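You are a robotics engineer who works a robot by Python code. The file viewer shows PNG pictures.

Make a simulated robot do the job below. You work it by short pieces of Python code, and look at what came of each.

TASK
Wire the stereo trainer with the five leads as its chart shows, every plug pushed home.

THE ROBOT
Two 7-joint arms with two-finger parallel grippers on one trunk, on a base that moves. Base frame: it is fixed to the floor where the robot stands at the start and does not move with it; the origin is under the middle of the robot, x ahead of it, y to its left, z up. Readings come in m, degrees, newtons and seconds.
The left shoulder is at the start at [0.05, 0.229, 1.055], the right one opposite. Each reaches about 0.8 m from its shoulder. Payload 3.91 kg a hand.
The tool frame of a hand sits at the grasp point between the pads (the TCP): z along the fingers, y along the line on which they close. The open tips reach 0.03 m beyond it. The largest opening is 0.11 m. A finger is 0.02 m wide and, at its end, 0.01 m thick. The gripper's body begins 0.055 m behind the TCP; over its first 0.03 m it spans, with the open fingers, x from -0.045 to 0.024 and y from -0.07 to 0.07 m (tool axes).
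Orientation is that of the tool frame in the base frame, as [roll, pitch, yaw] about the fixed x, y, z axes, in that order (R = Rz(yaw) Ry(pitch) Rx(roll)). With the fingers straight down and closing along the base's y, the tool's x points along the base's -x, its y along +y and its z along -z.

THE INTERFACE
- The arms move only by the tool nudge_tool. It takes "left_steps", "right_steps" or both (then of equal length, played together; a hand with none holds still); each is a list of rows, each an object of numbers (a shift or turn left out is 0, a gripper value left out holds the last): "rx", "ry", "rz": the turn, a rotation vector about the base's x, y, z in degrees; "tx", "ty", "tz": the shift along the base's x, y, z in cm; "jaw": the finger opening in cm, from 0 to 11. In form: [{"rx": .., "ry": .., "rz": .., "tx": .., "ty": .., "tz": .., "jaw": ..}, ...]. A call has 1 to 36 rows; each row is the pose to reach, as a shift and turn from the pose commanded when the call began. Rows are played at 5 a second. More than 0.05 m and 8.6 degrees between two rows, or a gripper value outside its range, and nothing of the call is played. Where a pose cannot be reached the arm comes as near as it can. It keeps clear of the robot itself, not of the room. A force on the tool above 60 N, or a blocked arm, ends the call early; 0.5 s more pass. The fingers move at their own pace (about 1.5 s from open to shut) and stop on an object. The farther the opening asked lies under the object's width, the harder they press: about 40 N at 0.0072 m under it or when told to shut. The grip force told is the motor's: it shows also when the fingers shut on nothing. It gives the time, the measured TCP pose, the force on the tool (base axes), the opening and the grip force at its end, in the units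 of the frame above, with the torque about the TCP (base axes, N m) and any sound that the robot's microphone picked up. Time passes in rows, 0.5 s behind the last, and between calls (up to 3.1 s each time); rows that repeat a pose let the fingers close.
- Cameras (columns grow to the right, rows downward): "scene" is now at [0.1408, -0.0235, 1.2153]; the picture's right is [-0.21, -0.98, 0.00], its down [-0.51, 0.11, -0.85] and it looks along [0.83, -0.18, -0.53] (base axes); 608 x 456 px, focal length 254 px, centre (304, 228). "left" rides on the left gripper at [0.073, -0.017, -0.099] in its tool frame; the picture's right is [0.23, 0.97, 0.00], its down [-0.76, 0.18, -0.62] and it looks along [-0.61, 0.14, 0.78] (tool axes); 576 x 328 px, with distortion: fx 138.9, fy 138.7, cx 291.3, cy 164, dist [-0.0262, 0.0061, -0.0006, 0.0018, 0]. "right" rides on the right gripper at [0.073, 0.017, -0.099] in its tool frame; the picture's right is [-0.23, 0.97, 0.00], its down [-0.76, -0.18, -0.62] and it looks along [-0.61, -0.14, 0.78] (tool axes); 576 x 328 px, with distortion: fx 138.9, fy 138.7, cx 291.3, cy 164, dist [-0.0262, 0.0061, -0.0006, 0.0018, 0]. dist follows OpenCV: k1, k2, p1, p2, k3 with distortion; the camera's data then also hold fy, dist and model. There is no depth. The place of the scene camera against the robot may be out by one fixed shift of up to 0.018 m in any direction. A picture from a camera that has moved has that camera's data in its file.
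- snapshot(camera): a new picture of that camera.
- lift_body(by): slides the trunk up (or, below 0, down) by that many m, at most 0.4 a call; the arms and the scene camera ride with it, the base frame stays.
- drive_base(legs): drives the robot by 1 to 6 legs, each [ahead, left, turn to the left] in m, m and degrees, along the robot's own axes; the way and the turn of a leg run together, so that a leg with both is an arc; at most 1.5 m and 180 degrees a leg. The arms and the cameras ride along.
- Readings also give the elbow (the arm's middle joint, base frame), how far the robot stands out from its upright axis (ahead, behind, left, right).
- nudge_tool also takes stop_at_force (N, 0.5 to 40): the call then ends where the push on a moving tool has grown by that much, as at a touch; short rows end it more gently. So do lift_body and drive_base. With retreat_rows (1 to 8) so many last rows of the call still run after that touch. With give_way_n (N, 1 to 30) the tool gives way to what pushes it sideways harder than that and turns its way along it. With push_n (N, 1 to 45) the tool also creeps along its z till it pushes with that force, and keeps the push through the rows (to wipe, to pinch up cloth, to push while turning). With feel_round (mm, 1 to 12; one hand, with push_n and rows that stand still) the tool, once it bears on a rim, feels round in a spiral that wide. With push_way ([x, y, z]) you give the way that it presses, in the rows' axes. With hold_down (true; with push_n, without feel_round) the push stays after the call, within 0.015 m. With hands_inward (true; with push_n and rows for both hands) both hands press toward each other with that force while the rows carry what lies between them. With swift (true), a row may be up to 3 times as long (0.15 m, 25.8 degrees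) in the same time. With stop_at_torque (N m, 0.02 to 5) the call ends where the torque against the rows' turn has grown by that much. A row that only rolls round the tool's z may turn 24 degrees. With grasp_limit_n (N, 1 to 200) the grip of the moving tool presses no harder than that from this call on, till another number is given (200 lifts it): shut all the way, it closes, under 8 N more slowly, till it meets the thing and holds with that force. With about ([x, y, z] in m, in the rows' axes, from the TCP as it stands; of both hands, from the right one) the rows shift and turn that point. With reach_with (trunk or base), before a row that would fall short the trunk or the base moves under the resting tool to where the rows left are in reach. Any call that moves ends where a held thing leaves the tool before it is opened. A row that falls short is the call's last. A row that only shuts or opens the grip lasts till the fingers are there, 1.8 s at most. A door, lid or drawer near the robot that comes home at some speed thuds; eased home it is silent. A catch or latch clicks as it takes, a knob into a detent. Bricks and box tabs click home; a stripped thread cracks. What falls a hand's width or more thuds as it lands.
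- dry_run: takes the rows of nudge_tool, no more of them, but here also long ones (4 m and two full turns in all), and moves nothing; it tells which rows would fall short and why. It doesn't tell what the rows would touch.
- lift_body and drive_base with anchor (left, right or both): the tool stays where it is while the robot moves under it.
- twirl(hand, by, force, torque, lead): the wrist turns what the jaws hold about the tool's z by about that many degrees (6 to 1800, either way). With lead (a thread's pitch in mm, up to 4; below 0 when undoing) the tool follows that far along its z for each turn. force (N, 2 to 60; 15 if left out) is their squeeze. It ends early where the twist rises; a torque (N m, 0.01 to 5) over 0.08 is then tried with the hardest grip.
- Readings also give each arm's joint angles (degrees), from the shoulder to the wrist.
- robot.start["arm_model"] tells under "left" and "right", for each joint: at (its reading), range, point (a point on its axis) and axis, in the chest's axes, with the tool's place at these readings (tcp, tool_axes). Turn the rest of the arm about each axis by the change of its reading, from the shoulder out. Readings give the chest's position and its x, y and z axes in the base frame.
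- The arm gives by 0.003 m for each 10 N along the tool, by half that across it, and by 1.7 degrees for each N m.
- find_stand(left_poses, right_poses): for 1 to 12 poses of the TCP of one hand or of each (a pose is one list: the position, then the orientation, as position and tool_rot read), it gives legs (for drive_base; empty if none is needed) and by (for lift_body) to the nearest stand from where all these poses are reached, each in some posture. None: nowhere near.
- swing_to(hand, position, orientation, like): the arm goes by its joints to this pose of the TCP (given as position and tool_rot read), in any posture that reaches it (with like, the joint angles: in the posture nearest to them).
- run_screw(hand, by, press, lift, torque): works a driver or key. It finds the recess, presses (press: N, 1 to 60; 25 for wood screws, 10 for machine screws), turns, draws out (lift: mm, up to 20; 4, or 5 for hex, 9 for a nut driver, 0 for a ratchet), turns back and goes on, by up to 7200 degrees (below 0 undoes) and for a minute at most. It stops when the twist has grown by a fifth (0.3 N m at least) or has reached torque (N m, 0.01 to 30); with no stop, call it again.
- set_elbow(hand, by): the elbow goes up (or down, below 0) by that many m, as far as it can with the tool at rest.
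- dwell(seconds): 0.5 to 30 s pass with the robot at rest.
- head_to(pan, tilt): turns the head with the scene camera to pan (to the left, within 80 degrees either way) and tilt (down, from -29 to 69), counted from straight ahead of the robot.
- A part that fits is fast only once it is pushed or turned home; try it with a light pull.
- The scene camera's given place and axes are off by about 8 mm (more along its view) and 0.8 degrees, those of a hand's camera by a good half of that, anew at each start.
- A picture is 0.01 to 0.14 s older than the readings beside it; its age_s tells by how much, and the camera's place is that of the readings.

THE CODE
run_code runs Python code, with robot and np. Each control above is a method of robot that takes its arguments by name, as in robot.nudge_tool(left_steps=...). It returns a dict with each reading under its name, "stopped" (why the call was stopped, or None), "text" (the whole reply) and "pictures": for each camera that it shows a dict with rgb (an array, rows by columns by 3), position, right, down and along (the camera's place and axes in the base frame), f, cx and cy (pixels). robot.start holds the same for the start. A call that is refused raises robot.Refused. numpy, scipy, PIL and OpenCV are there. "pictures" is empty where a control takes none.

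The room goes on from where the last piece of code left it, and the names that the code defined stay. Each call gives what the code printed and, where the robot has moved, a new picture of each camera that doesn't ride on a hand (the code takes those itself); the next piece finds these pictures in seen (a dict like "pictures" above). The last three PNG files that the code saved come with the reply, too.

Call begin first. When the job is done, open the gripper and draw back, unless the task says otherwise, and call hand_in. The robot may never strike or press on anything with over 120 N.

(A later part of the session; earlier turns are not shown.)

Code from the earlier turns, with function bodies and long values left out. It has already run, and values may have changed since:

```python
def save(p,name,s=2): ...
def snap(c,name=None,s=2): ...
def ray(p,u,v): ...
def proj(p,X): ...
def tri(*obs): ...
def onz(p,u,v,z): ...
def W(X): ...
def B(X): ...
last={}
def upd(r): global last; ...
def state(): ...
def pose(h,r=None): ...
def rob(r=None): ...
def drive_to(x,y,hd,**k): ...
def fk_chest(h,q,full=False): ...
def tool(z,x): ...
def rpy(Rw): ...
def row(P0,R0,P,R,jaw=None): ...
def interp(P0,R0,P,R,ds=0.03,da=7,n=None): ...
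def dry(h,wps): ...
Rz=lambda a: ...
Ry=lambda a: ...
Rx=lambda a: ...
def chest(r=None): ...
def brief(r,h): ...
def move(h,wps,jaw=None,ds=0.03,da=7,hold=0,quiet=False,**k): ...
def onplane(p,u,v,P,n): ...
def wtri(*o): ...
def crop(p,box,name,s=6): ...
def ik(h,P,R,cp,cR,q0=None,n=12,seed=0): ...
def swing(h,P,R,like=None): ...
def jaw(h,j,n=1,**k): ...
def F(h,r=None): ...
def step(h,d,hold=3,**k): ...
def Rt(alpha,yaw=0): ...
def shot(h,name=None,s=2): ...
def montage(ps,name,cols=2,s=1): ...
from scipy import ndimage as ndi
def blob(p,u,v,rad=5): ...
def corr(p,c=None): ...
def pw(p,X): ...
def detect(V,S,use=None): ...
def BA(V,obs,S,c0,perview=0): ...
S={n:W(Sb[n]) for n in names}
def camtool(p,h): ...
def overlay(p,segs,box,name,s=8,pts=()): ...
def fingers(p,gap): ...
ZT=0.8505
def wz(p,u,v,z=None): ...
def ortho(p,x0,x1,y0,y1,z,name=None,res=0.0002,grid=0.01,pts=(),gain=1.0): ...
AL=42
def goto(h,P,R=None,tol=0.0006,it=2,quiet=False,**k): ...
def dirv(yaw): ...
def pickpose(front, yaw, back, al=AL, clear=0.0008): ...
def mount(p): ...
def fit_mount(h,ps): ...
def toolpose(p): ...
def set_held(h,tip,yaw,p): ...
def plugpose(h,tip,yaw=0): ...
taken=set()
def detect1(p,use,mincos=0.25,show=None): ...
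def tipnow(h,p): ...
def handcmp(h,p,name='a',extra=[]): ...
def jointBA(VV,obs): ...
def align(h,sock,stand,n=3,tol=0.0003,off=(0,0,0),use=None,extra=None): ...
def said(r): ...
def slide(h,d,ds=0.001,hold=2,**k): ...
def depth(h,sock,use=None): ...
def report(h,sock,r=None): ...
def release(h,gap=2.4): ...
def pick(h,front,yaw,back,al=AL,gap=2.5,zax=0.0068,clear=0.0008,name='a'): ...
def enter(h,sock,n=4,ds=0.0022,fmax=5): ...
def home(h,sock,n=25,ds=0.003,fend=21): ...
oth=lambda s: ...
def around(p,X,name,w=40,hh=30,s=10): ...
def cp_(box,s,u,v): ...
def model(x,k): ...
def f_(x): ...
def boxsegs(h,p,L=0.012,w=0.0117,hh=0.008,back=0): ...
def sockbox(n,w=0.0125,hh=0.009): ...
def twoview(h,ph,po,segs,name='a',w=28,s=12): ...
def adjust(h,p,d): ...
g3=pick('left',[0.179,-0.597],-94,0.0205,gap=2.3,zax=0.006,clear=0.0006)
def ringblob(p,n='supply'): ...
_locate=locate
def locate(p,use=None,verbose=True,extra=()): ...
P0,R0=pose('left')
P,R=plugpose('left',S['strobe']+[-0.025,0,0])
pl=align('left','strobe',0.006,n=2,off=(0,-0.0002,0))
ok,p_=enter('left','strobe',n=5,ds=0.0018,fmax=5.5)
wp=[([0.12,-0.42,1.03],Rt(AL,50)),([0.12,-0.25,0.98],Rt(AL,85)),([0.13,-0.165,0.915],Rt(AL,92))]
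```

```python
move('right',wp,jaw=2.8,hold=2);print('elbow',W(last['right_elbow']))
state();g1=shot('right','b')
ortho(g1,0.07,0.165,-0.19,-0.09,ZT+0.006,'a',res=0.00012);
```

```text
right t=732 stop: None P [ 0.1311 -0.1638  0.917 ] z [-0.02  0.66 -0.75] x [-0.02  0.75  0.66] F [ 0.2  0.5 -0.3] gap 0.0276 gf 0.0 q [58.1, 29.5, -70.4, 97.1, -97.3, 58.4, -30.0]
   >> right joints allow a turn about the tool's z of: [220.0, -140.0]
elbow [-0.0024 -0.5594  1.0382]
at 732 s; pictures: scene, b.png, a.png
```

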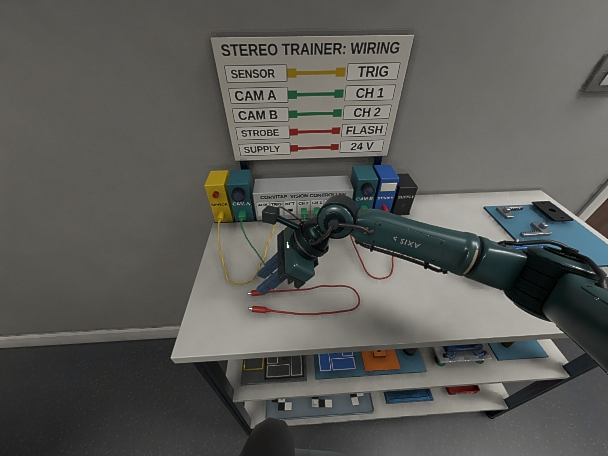

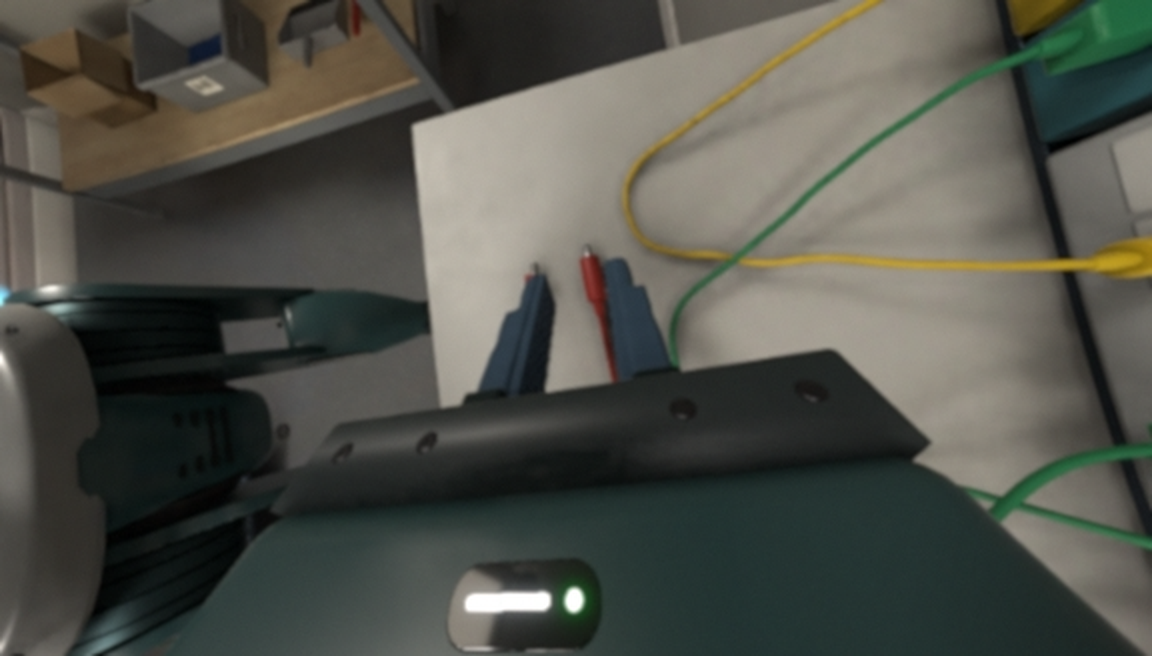

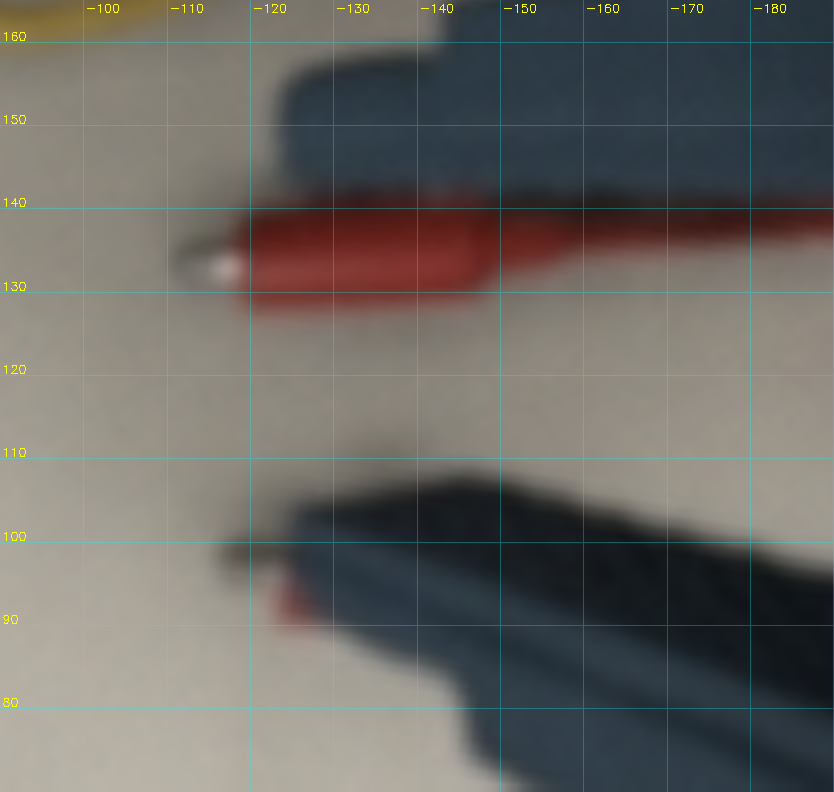

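```python
g3=pick('right',[0.134,-0.1192],93,0.0205,gap=2.3,zax=0.006,clear=0.0006)
```

```text
[] [-0.1  0.   0.3]
right t=738 stop: None P [ 0.1347 -0.1535  0.8791] z [-0.04  0.67 -0.74] x [-0.04  0.74  0.67] F [ 0.   0.1 -0. ] gap 0.0113 gf 39.8 q [55.1, 26.6, -71.8, 91.5, -97.7, 55.3, -35.4]
   >> right joints allow a turn about the tool's z of: [210.0, -130.0]
pose err [ 0.2  0.3 -1. ] [-1.1 -1.1 -1. ]
at 738 s; pictures: scene, a.png
```

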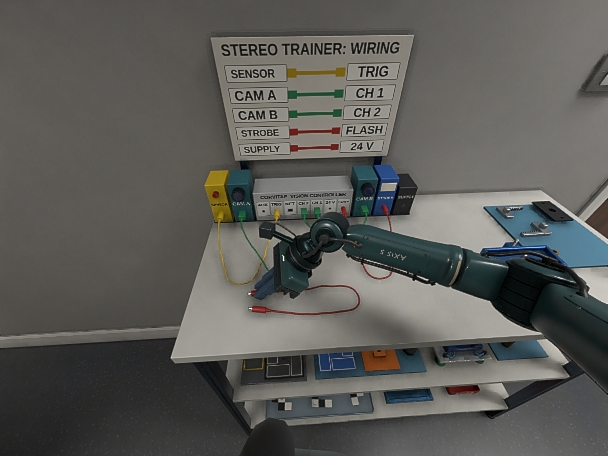

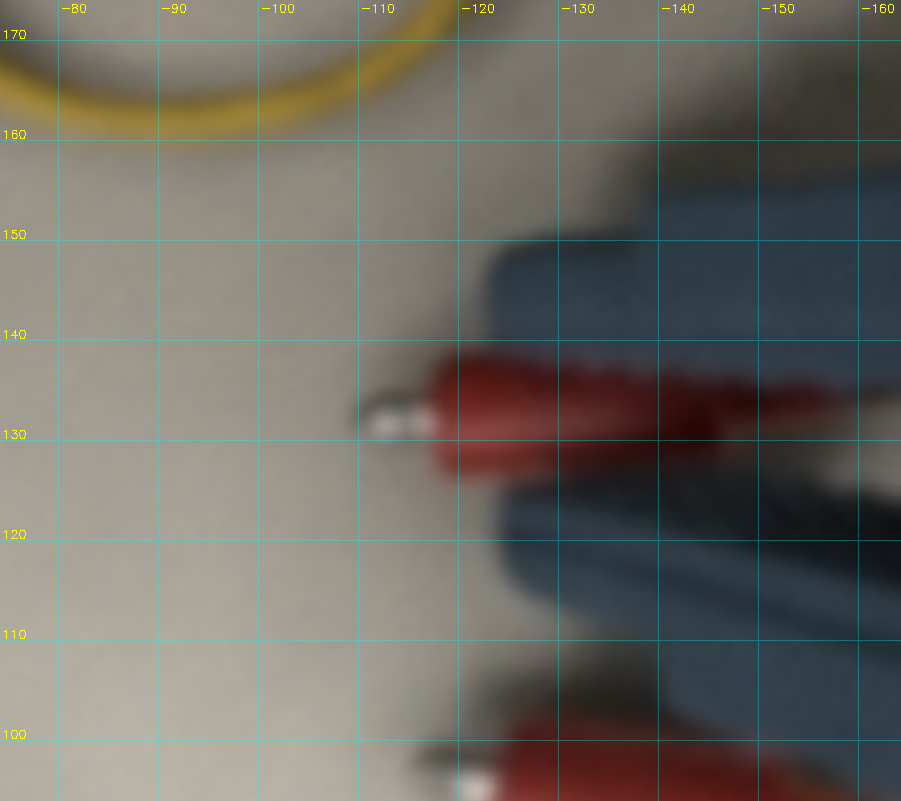

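```python
set_held('right',[0.132,-0.1093,ZT+0.0055],93,g3)
P0,R0=pose('right')
P,R=plugpose('right',S['supply']+[-0.025,0,0])
wp=[(P0+[0,-0.005,0.05],R0),([0.19,-0.28,0.99],Rt(AL,55)),([0.24,-0.45,0.98],Rt(AL,20)),(P+[-0.03,0,0.03],R),(P,R)]
dry('right',wp+[(P+[0.035,0,0],R)])
move('right',wp[:3],ds=0.015,hold=2);print('elbow',W(last['right_elbow']))
```

```text
tip in tool [16.3314 -1.6724 45.8694] alpha 42.0958207987741 side 0.017628510808952873
every row is in reach
right t=744 stop: None P [ 0.2404 -0.4492  0.9803] z [ 0.63  0.23 -0.74] x [0.7  0.25 0.67] F [-0.5 -0.   0.1] gap 0.0113 gf 40.2 q [53.9, 63.3, -57.2, 110.6, -125.6, 58.2, 32.7]
   >> right joints allow a turn about the tool's z of: [190.0, -210.0]
elbow [-0.0981 -0.7009  1.1005]
at 744 s; pictures: scene
```

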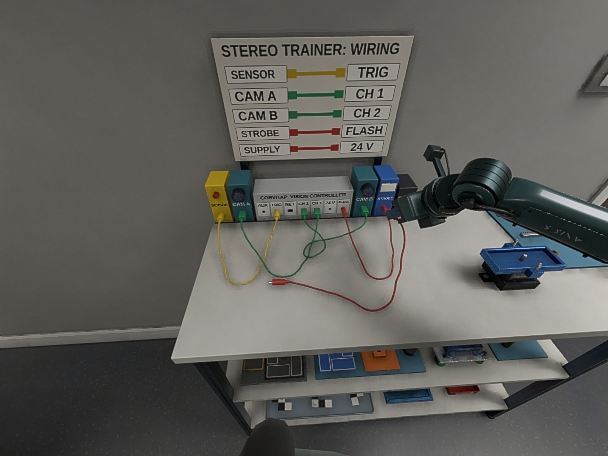

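```python
move('right',wp[3:],ds=0.015,hold=2,stop_at_force=6);print('elbow',W(last['right_elbow']))
pr=align('right','supply',0.018,n=2)
save(pr,'b');handcmp('right',pr,'a',extra=[S['supply']])
```

```text
right t=750 stop: None P [ 0.3076 -0.5315  0.9117] z [ 0.67  0.   -0.74] x [0.74 0.   0.67] F [ 0.2 -0.1 -0. ] gap 0.0113 gf 39.7 q [51.6, 57.3, -59.6, 90.3, -136.6, 52.9, 42.6]
   >> right joints allow a turn about the tool's z of: [170.0, -250.0]
elbow [-0.0812 -0.6846  1.0737]
loc ['v24', 'supply'] shift [-0.16  0.   -0.21] res [ 0.01  0.   -0.    0.01]
tip err mm [-7.87 -1.14 -1.05] rot err [-0.17  0.03 -0.55]
tip err mm [-0.3   0.55  0.79] rot err [ 0.22 -0.01 -0.04]
tip err mm [0.25 0.67 0.02]
at 753 s; pictures: scene, b.png, a.png
```

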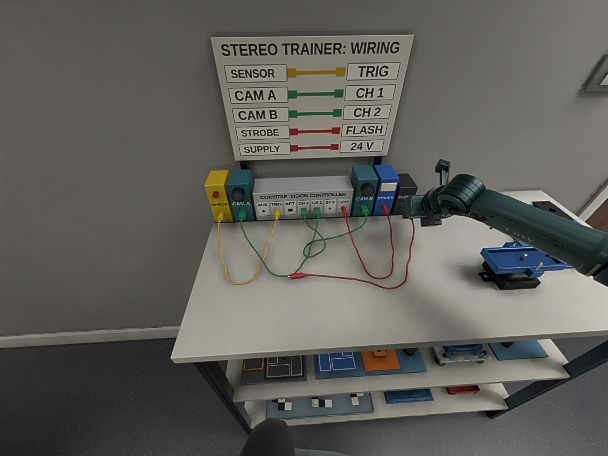

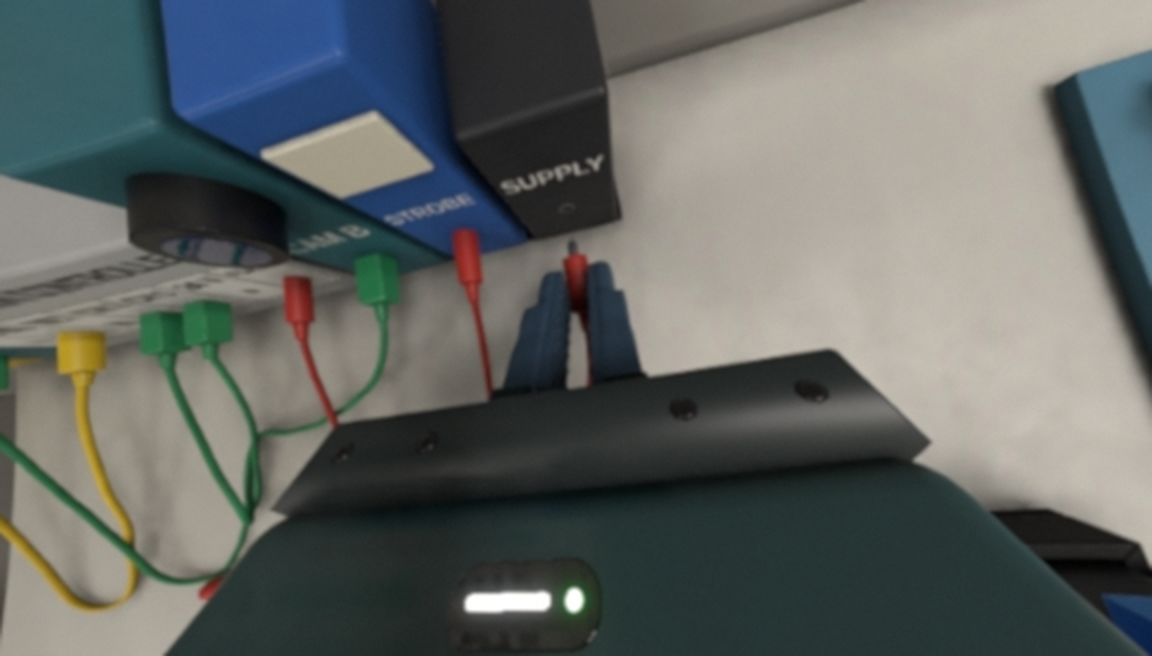

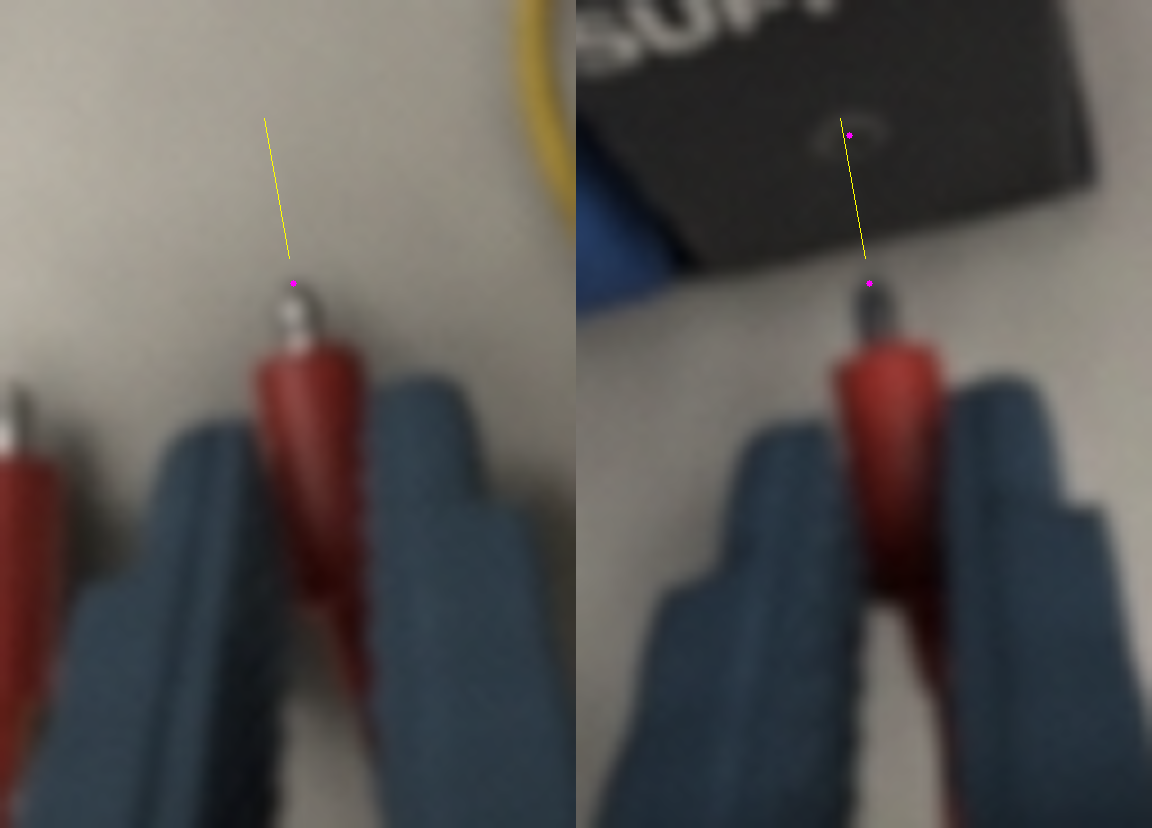

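```python
pr=align('right','supply',0.007,n=3)
ok,p_=enter('right','supply',n=6,ds=0.0018,fmax=5.5)
if ok: p_=home('right','supply',n=14,ds=0.002,fend=19)
```

```text
loc ['v24', 'supply'] shift [ 0.28 -0.05 -0.32] res [ 0.01 -0.1  -0.    0.06]
tip err mm [-10.69   0.57  -0.01] rot err [0.28 0.   0.13]
tip err mm [-0.48 -1.23  0.84] rot err [ 0.39  0.03 -0.  ]
tip err mm [ 0.54  0.73 -2.39] rot err [0.37 0.07 0.01]
tip err mm [-0.3  -0.48  1.87]
tip [-5.  -0.4  0.5] F [-0.1  0.  -0.5] T [ 0.02  0.   -0.02] []
tip [-3.7 -0.4  1.3] F [ 0.3  0.2 -0.2] T [-0.03  0.02 -0.03] []
tip [-1.3  1.4  2.2] F [0.2 0.3 0.1] T [ 0.01  0.03 -0.01] []
tip [ 0.3 -2.   1.9] F [ 0.3  0.1 -0.2] T [ 0.03  0.02 -0.03] []
tip [ 2.  -0.6  1.6] F [-1.5  0.2 -0.5] T [0.06 0.04 0.01] []
tip [ 2.6 -0.   1.1] F [-3.7  0.9 -1.8] T [0.03 0.17 0.05] []
tip [ 3.8 -0.9  0.5] F [-5.5  0.1 -1.3] T [0.02 0.16 0.01] []
tip [ 4.1 -0.8  0.6] F [-6.9  0.6 -0.8] T [0.03 0.18 0.01] []
tip [5.6 0.5 0.6] F [-9.   0.4 -0.9] T [0.03 0.25 0.  ] []
tip [7.2 0.9 0.4] F [-11.3   0.1   0.5] T [0.01 0.19 0.01] []
tip [10.4 -0.2  1.1] F [-10.    0.7  -0.9] T [0.   0.23 0.03] ['heard: snap']
tip [10.4 -0.5  0.5] F [-15.1   0.1  -0.4] T [-0.    0.29  0.01] []
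tip [10.1 -1.   0.3] F [-17.8   0.7  -0.1] T [0.04 0.37 0.02] []
tip [9.3 0.7 0.4] F [-22.2   0.8  -0.4] T [0.06 0.44 0.05] []
at 772 s; pictures: scene
```

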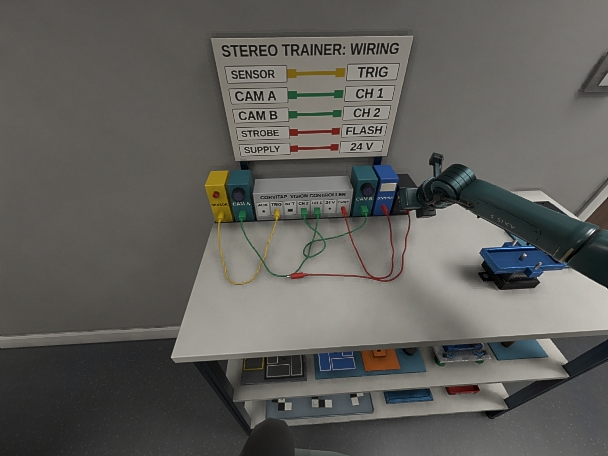

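```python
release('right',2.0);taken.add('supply')
wp=[([0.2,-0.40,1.0],Rt(AL,50)),([0.17,-0.262,0.92],Rt(AL,95))]
dry('right',wp)
move('right',wp,jaw=3.4,hold=2);print('elbow',W(last['right_elbow']))
state();g1=shot('right','b')
ortho(g1,0.13,0.22,-0.29,-0.18,ZT+0.006,'a',res=0.00012);
```

```text
relaxed [-1.   1.5 -0.9]
right t=776 stop: None P [ 0.3424 -0.5296  0.9131] z [ 0.67 -0.01 -0.74] x [ 0.74 -0.    0.67] F [-0.   0.4  0. ] gap 0.0202 gf 0.1 q [55.1, 51.1, -59.4, 80.5, -135.6, 53.0, 37.9]
   >> right joints allow a turn about the tool's z of: [170.0, -250.0]
right t=779 stop: None P [ 0.2828 -0.5278  0.9651] z [ 0.67 -0.01 -0.74] x [ 0.74 -0.    0.67] F [ 0.6 -0.4  2.2] gap 0.0202 gf 0.0 q [53.6, 62.0, -56.5, 100.2, -134.3, 61.2, 44.9]
   >> right joints allow a turn about the tool's z of: [170.0, -230.0]
every row is in reach
right t=783 stop: None P [ 0.1674 -0.2627  0.92  ] z [-0.07  0.67 -0.74] x [-0.07  0.74  0.67] F [-0.5  0.3 -0.5] gap 0.0342 gf 0.1 q [56.6, 40.4, -64.6, 92.5, -83.2, 64.3, -51.0]
   >> right joints allow a turn about the tool's z of: [220.0, -120.0]
elbow [-0.0251 -0.6101  1.0538]
at 783 s; pictures: scene, b.png, a.png
```

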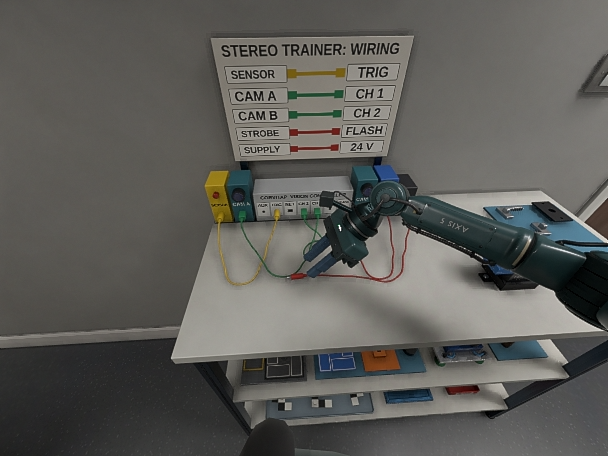

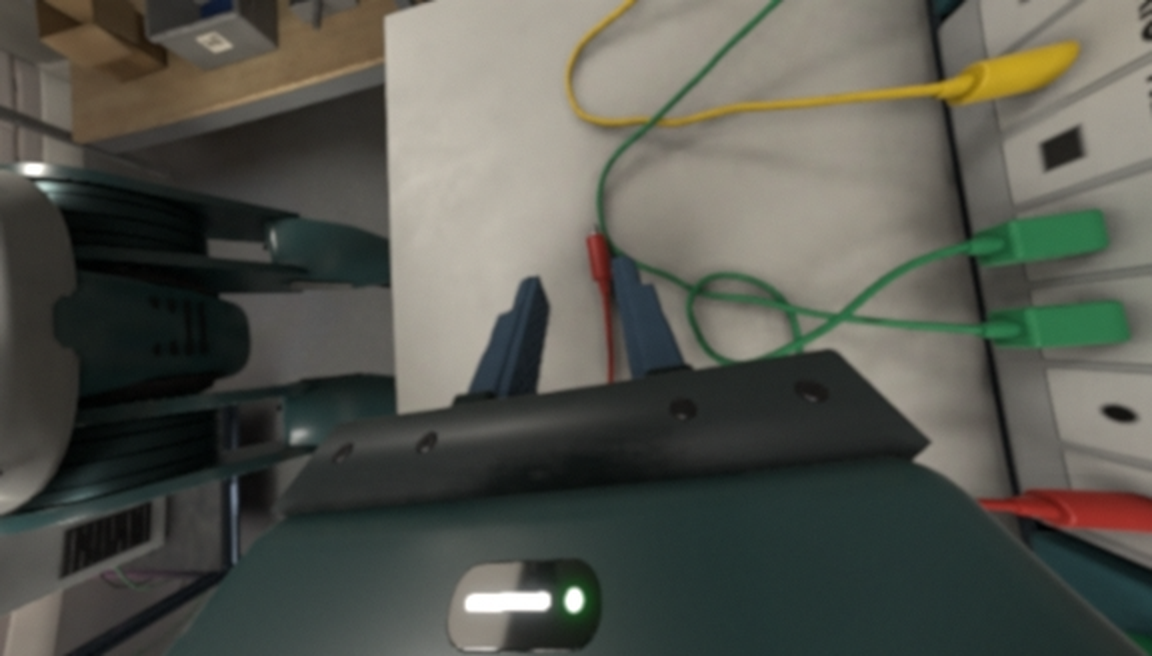

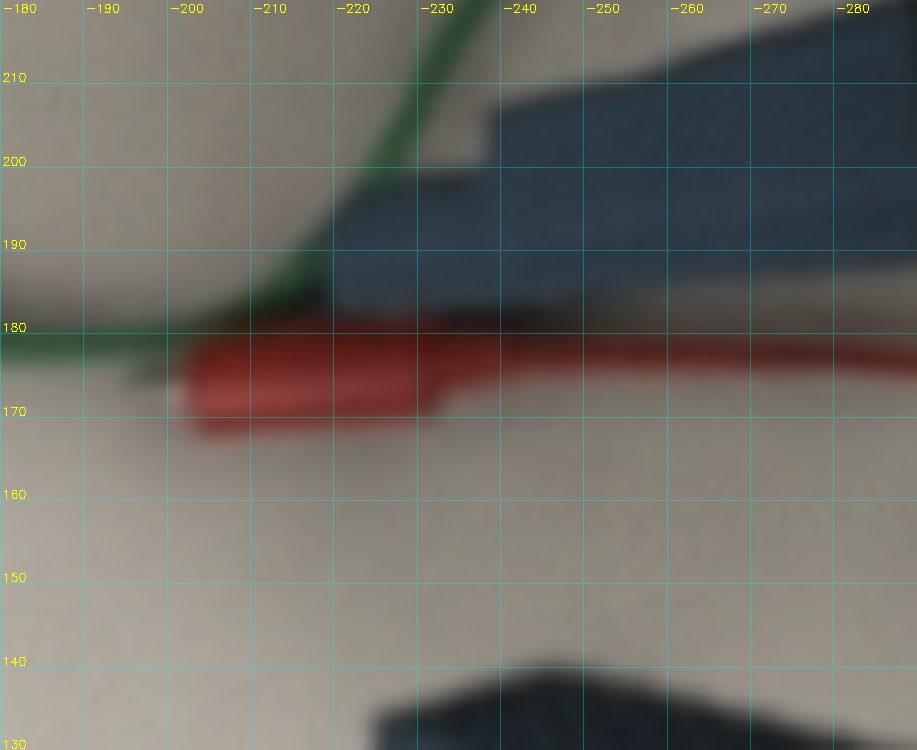

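```python
g3=pick('right',[0.174,-0.2025],95,0.0275,gap=2.0,zax=0.006,clear=0.001,name='b')
P,R=pose('right')
move('right',[(P+[-0.012,0,0.004],R),(P+[-0.04,-0.008,0.004],R),(P+[-0.04,-0.008,0.001],R)],ds=0.006,hold=2,stop_at_force=5)
jaw('right',2.6,3)
move('right',[(pose('right')[0]+[0,0,0.022],None)],hold=2)
state();g1=shot('right')
ortho(g1,0.10,0.20,-0.28,-0.18,ZT+0.006,'a',res=0.00012);
```

```text
[] [-0.3  0.5  0.1]
right t=789 stop: None P [ 0.1785 -0.2446  0.8811] z [-0.07  0.67 -0.74] x [-0.07  0.74  0.67] F [ 0.  -0.1 -0.1] gap 0.0116 gf 40.5 q [54.5, 35.4, -66.3, 85.7, -85.2, 61.5, -54.4]
   >> right joints allow a turn about the tool's z of: [230.0, -110.0]
pose err [2.  0.7 0.1] [ 1.1 -2.2  0.6]
right t=792 stop: None P [ 0.1368 -0.2515  0.8812] z [-0.07  0.67 -0.74] x [-0.07  0.74  0.67] F [-0.3 -0.  -0.1] gap 0.0116 gf 39.8 q [51.6, 40.9, -66.9, 96.5, -87.7, 58.7, -49.2]
   >> right joints allow a turn about the tool's z of: [220.0, -120.0]
right t=793 stop: None P [ 0.1367 -0.2516  0.8811] z [-0.07  0.67 -0.74] x [-0.07  0.74  0.67] F [ 0.2 -0.   0. ] gap 0.0265 gf 0.1 q [51.6, 40.9, -66.9, 96.5, -87.7, 58.7, -49.2]
   >> right joints allow a turn about the tool's z of: [220.0, -120.0]
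right t=794 stop: None P [ 0.1375 -0.2524  0.9033] z [-0.06  0.67 -0.74] x [-0.06  0.74  0.67] F [-0.4 -0.1  0.5] gap 0.0265 gf 0.0 q [53.6, 41.7, -66.0, 98.6, -87.1, 60.6, -46.6]
   >> right joints allow a turn about the tool's z of: [220.0, -120.0]
at 794 s; pictures: scene, b.png, a.png
```

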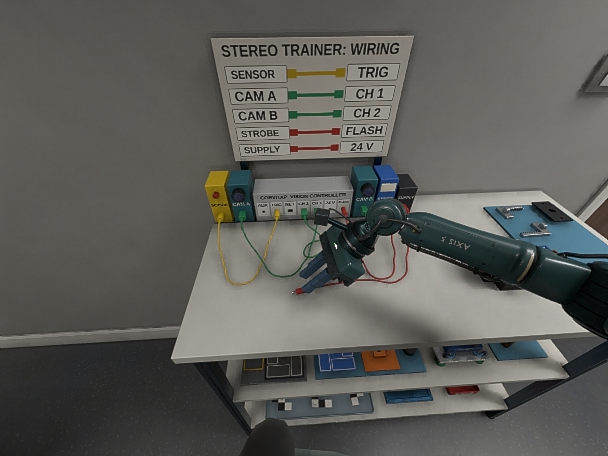

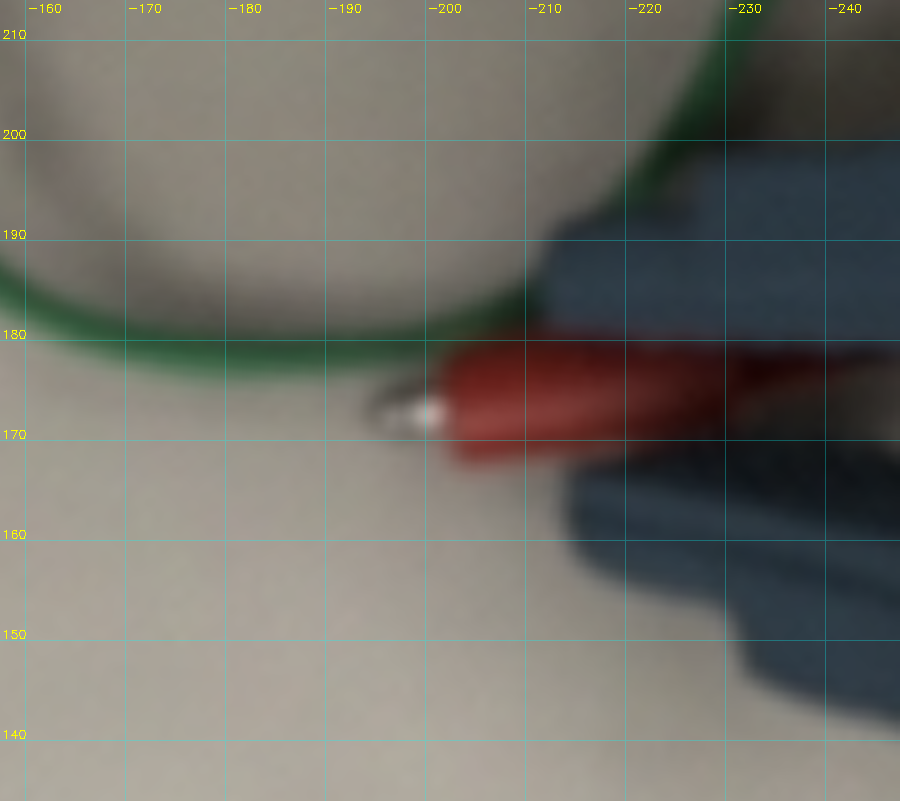

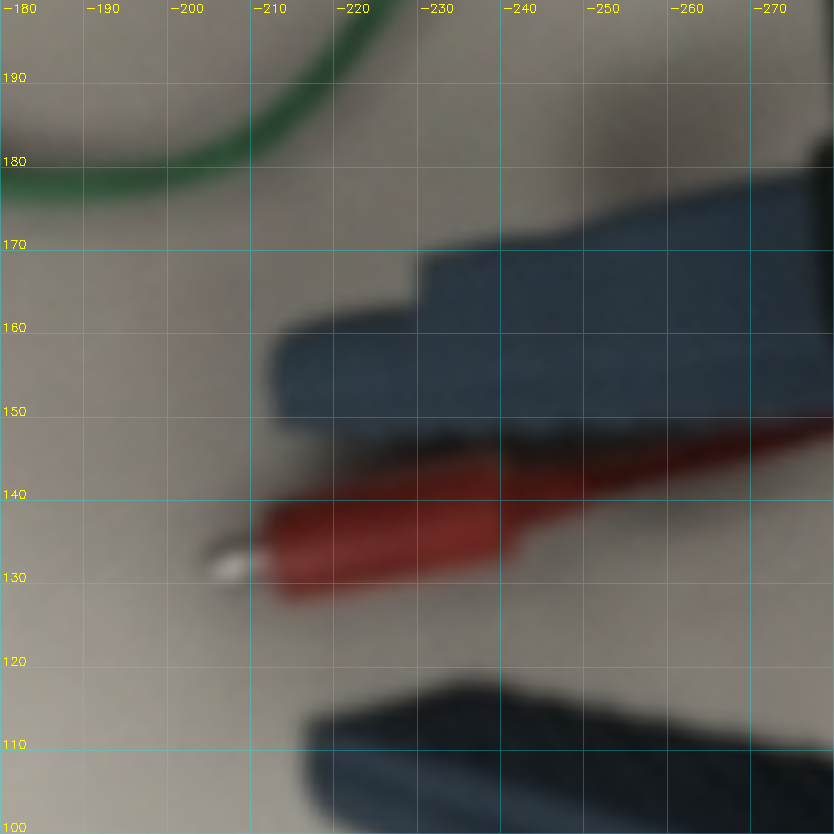

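```python
g3=pick('right',[0.1333,-0.2127],102,0.0205,gap=2.3,zax=0.006,clear=0.0007)
```

```text
[] [ 0.2 -0.   0.1]
right t=800 stop: None P [ 0.1391 -0.2458  0.8805] z [-0.14  0.66 -0.74] x [-0.15  0.73  0.67] F [ 0.3 -0.1  0.2] gap 0.0116 gf 40.4 q [52.9, 37.9, -66.7, 91.9, -84.0, 63.5, -57.2]
   >> right joints allow a turn about the tool's z of: [230.0, -110.0]
pose err [ 0.8  0.1 -1. ] [-1.2 -0.7  0.3]
at 800 s; pictures: scene, a.png
```

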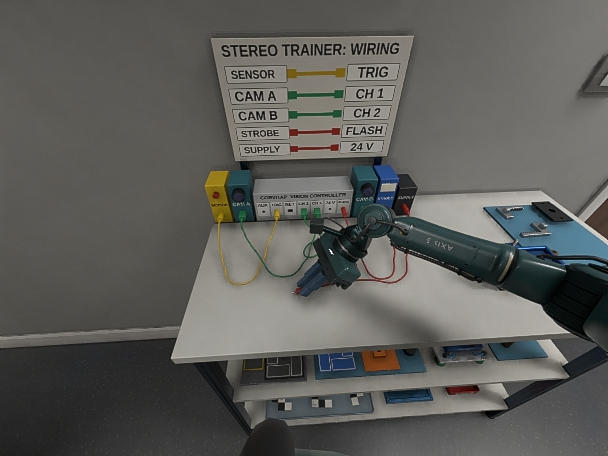

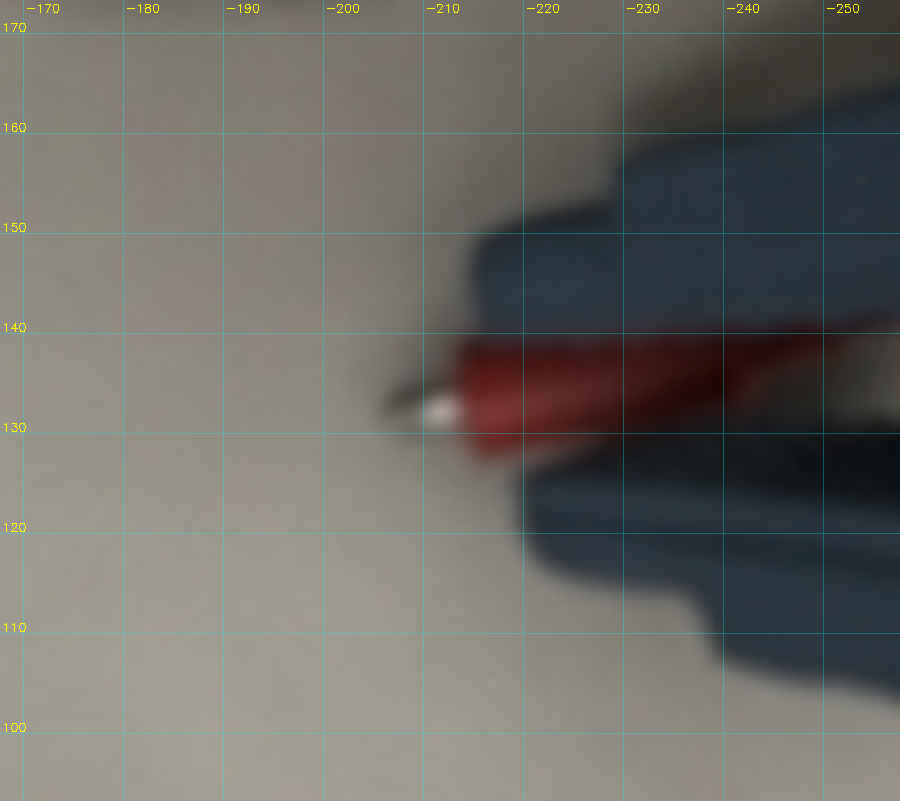

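```python
set_held('right',[0.1313,-0.2057,ZT+0.0058],101.7,g3)
P0,R0=pose('right')
P,R=plugpose('right',S['v24']+[-0.025,0,0])
wp=[(P0+[0,-0.005,0.05],R0),([0.18,-0.29,0.97],Rt(AL,50)),(P+[-0.05,0,0.035],R),(P,R)]
dry('right',wp+[(P+[0.035,0,0],R)])
move('right',wp,ds=0.015,hold=2);print('elbow',W(last['right_elbow']))
pr=align('right','v24',0.016,n=2)
save(pr,'b');handcmp('right',pr,'a',extra=[S['v24']])
```

```text
tip in tool [14.647  -1.0917 44.1033] alpha 42.06318928515217 side 0.40790872141915685
every row is in reach
right t=806 stop: None P [ 0.3118 -0.3219  0.9125] z [ 0.67 -0.   -0.75] x [0.75 0.   0.67] F [ 0.7 -0.1 -0.1] gap 0.0116 gf 40.5 q [56.4, 29.0, -63.8, 87.2, -154.7, 72.4, 58.6]
   >> right joints allow a turn about the tool's z of: [120.0, -280.0]
elbow [-0.0043 -0.5527  1.0344]
loc ['aux', 'net', 'v24'] shift [ 0.18 -0.32  0.45] res [ 0.02  0.02 -0.05  0.01  0.04 -0.04]
tip err mm [-8.77 -2.7  -0.24] rot err [ 0.21 -0.19 -0.01]
tip err mm [0.09 1.38 0.31] rot err [ 0.3  -0.21  0.  ]
tip err mm [-0.04 -0.19  0.17]
at 809 s; pictures: scene, b.png, a.png
```

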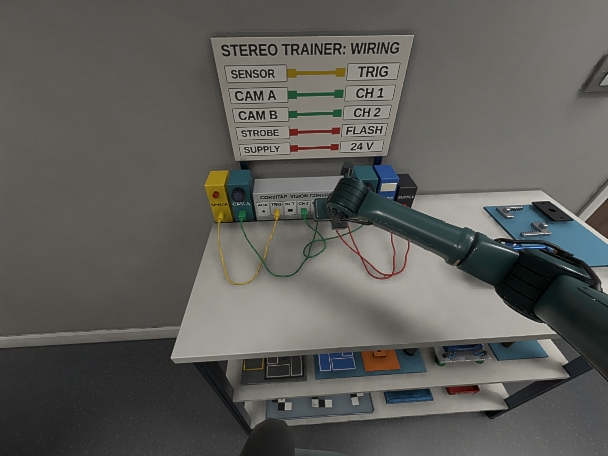

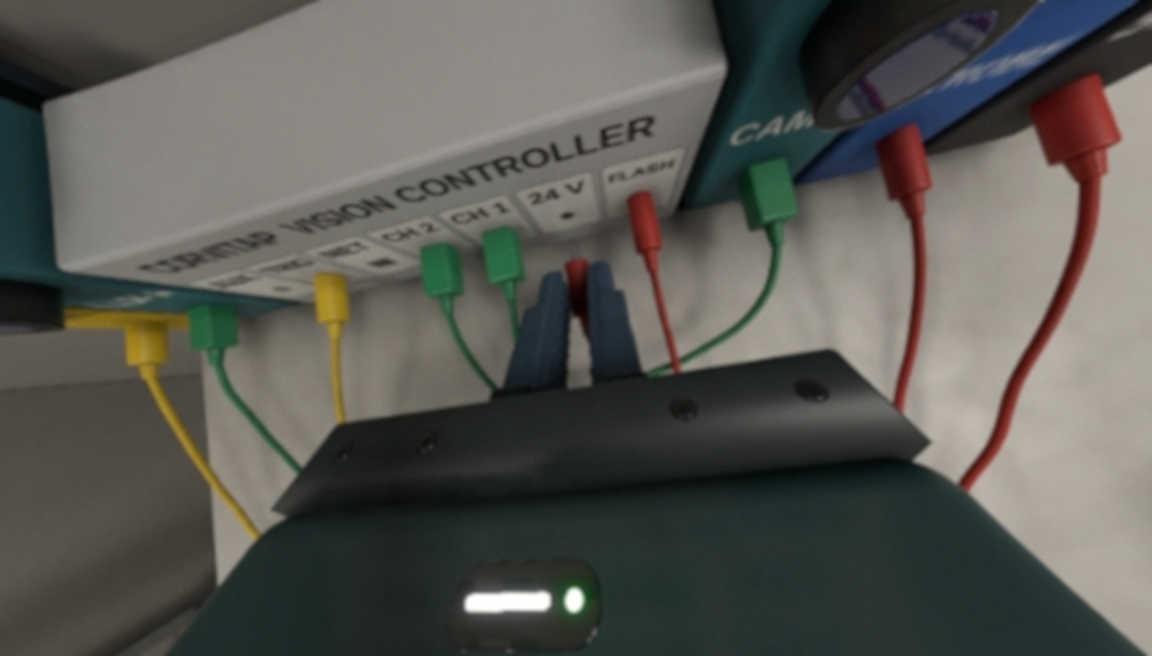

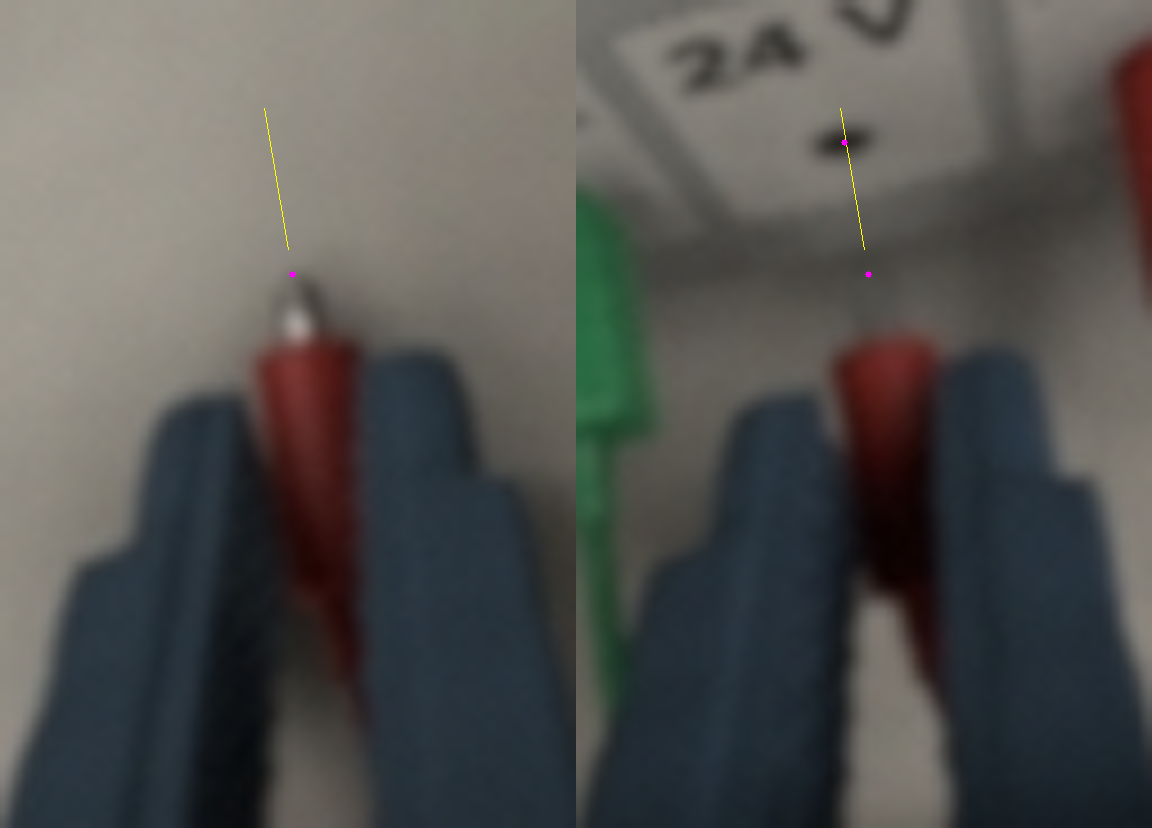

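```python
pr=align('right','v24',0.006,n=2,off=(0,0.0002,0))
ok,p_=enter('right','v24',n=5,ds=0.0018,fmax=5.5)
if ok: p_=home('right','v24',n=14,ds=0.002,fend=19)
```

```text
loc ['aux', 'net', 'v24'] shift [ 0.65  0.49 -0.08] res [ 0.01  0.    0.01 -0.01 -0.05 -0.01]
tip err mm [-10.01  -0.45   0.21] rot err [ 0.29 -0.18  0.  ]
tip err mm [-0.2  -0.62 -0.4 ] rot err [ 0.23 -0.06 -0.08]
tip err mm [-0.11  0.55 -0.46]
tip [-3.6  1.3 -0.2] F [ 0.3 -0.1 -0. ] T [ 0.   -0.02  0.01] []
tip [-2.3  0.6 -0. ] F [ 0.3 -0.4 -0.1] T [ 0.01 -0.01  0.  ] []
tip [-0.6  1.5 -0.3] F [-0.4  0.3 -0. ] T [0.03 0.03 0.02] []
tip [ 1.2 -0.1  0.9] F [-1.3 -1.   0.5] T [ 0.01  0.04 -0.08] []
tip [1.9 0.5 0.5] F [-3.4 -1.5  1.9] T [-0.07  0.01 -0.08] []
tip [2.4 2.  0.1] F [-5.1 -1.7  1.8] T [-0.05  0.1  -0.07] []
tip [4.4 0.8 0.7] F [-7.2 -1.   0.2] T [-0.03  0.12 -0.06] []
tip [ 4.5 -0.5  0.9] F [-9.5 -1.1  1. ] T [-0.01  0.17 -0.06] []
tip [ 7.  -1.   0.5] F [-9.2 -2.7  1.7] T [-0.08  0.15 -0.09] []
tip [ 8.9  0.2 -0.1] F [-9.2 -1.5  0.3] T [-0.05  0.18 -0.04] ['heard: snap']
tip [ 7.6 -0.8  0.9] F [-12.4  -2.5   0.9] T [-0.06  0.27 -0.03] []
tip [ 9.5 -0.2  0.4] F [-15.1  -2.3   1.5] T [-0.07  0.32 -0.07] []
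tip [ 8.7 -0.4  0.1] F [-18.6  -2.8   1.1] T [-0.09  0.45 -0.08] []
tip [9.  0.7 0.3] F [-23.7  -3.5   2.4] T [-0.07  0.55 -0.05] []
at 827 s; pictures: scene
```

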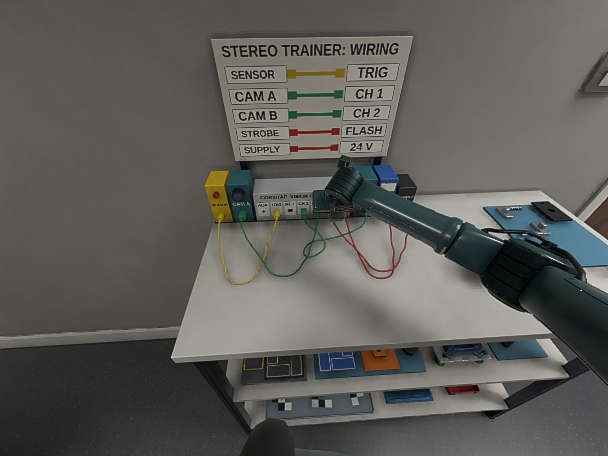

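```python
release('right',1.9);taken.add('v24')
def survey(h,ys,tag):
    out=[]
    for y in ys:
        move(h,[([0.335,y,0.955],Rt(45,0))],jaw=9,hold=2,quiet=True,stop_at_force=5)
        state();out.append(shot(h))
    return out
move('right',[([0.28,-0.30,0.97],Rt(45,0))],jaw=9,quiet=True)
svR=survey('right',[-0.30,-0.47],'a')
move('right',[([0.2,-0.55,1.05],Rt(AL,20)),([0.1,-0.6,1.07],Rt(AL,25))])
move('left',[([0.25,-0.02,1.0],Rt(45,-10))],jaw=9,quiet=True)
svL=survey('left',[-0.05,-0.18],'b')
move('left',[([0.25,-0.02,1.03],Rt(45,-10)),([0.06,0.2,1.06],Rt(42,-25))])
ims=[ortho(p_,0.32,0.39,y-0.1,y+0.1,S['ch1'][2],None,res=0.00025) for p_,y in zip(svL+svR,[-0.07,-0.2,-0.32,-0.47])]
montage([i[:279,:799] for i in ims],'a',2)
sc_w=shot('scene','b');ortho(sc_w,0.0,0.45,-0.7,0.02,0.848,'c',res=0.0005,grid=0.05);
```

```text
relaxed [-2.1  1.6 -0.7]
right t=831 stop: None P [ 0.3457 -0.3216  0.9144] z [ 0.67 -0.   -0.75] x [ 0.75 -0.    0.67] F [-0.2  0.3 -0.1] gap 0.0193 gf 0.0 q [59.2, 25.1, -63.2, 77.0, -152.7, 68.3, 54.4]
   >> right joints allow a turn about the tool's z of: [130.0, -270.0]
right t=834 stop: None P [ 0.2852 -0.3207  0.9643] z [ 0.67 -0.   -0.75] x [ 0.75 -0.    0.67] F [0.1 0.2 0.2] gap 0.0193 gf 0.1 q [59.5, 31.9, -62.6, 96.8, -151.0, 81.0, 60.3]
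   >> right joints allow a turn about the tool's z of: [120.0, -280.0]
right t=842 stop: stopped in row 2 (right hand): the force on the tool changed by as much as was asked; the commanded pose now lies on the row's line, as far along as the tool got P [ 0.3349 -0.3456  0.9545] z [ 0.71  0.01 -0.71] x [0.71 0.   0.71] F [-0.5  1.6 -0.6] gap 0.0897 gf 0.1 q [59.8, 31.9, -61.9, 86.7, -151.6, 70.1, 55.0]
   >> right joints allow a turn about the tool's z of: [130.0, -270.0]
   >> stopped in row 2 (right hand): the force on the tool changed by as much as was asked; the commanded pose now lies on the row's line, as far along as the tool got
right t=845 stop: None P [ 0.1008 -0.5975  1.0699] z [ 0.61  0.28 -0.74] x [0.67 0.31 0.67] F [ 0.2 -0.1 -0.2] gap 0.0901 gf 0.0 q [53.7, 112.5, -56.3, 125.4, -75.9, 39.8, -5.6]
   >> right joints allow a turn about the tool's z of: [280.0, -160.0]
left t=856 stop: stopped in row 3 (left hand): the force on the tool changed by as much as was asked; the commanded pose now lies on the row's line, as far along as the tool got P [ 0.3358 -0.1065  0.9549] z [ 0.71  0.01 -0.7 ] x [0.7  0.01 0.71] F [-0.   1.7  0.6] gap 0.0903 gf 1.4 q [85.8, 16.2, -101.5, 72.1, -133.6, 53.8, 71.2]
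   >> left joints allow a turn about the tool's z of: [260.0, -130.0]
   >> stopped in row 3 (left hand): the force on the tool changed by as much as was asked; the commanded pose now lies on the row's line, as far along as the tool got
left t=860 stop: None P [0.0586 0.1963 1.0591] z [ 0.61 -0.28 -0.74] x [ 0.67 -0.32  0.67] F [-0.1  0.4 -1.1] gap 0.0898 gf 0.2 q [101.2, 99.1, -96.8, 121.1, -82.7, 53.0, -10.4]
   >> left joints allow a turn about the tool's z of: [160.0, -180.0]
at 861 s; pictures: scene, a.png, b.png, c.png
```

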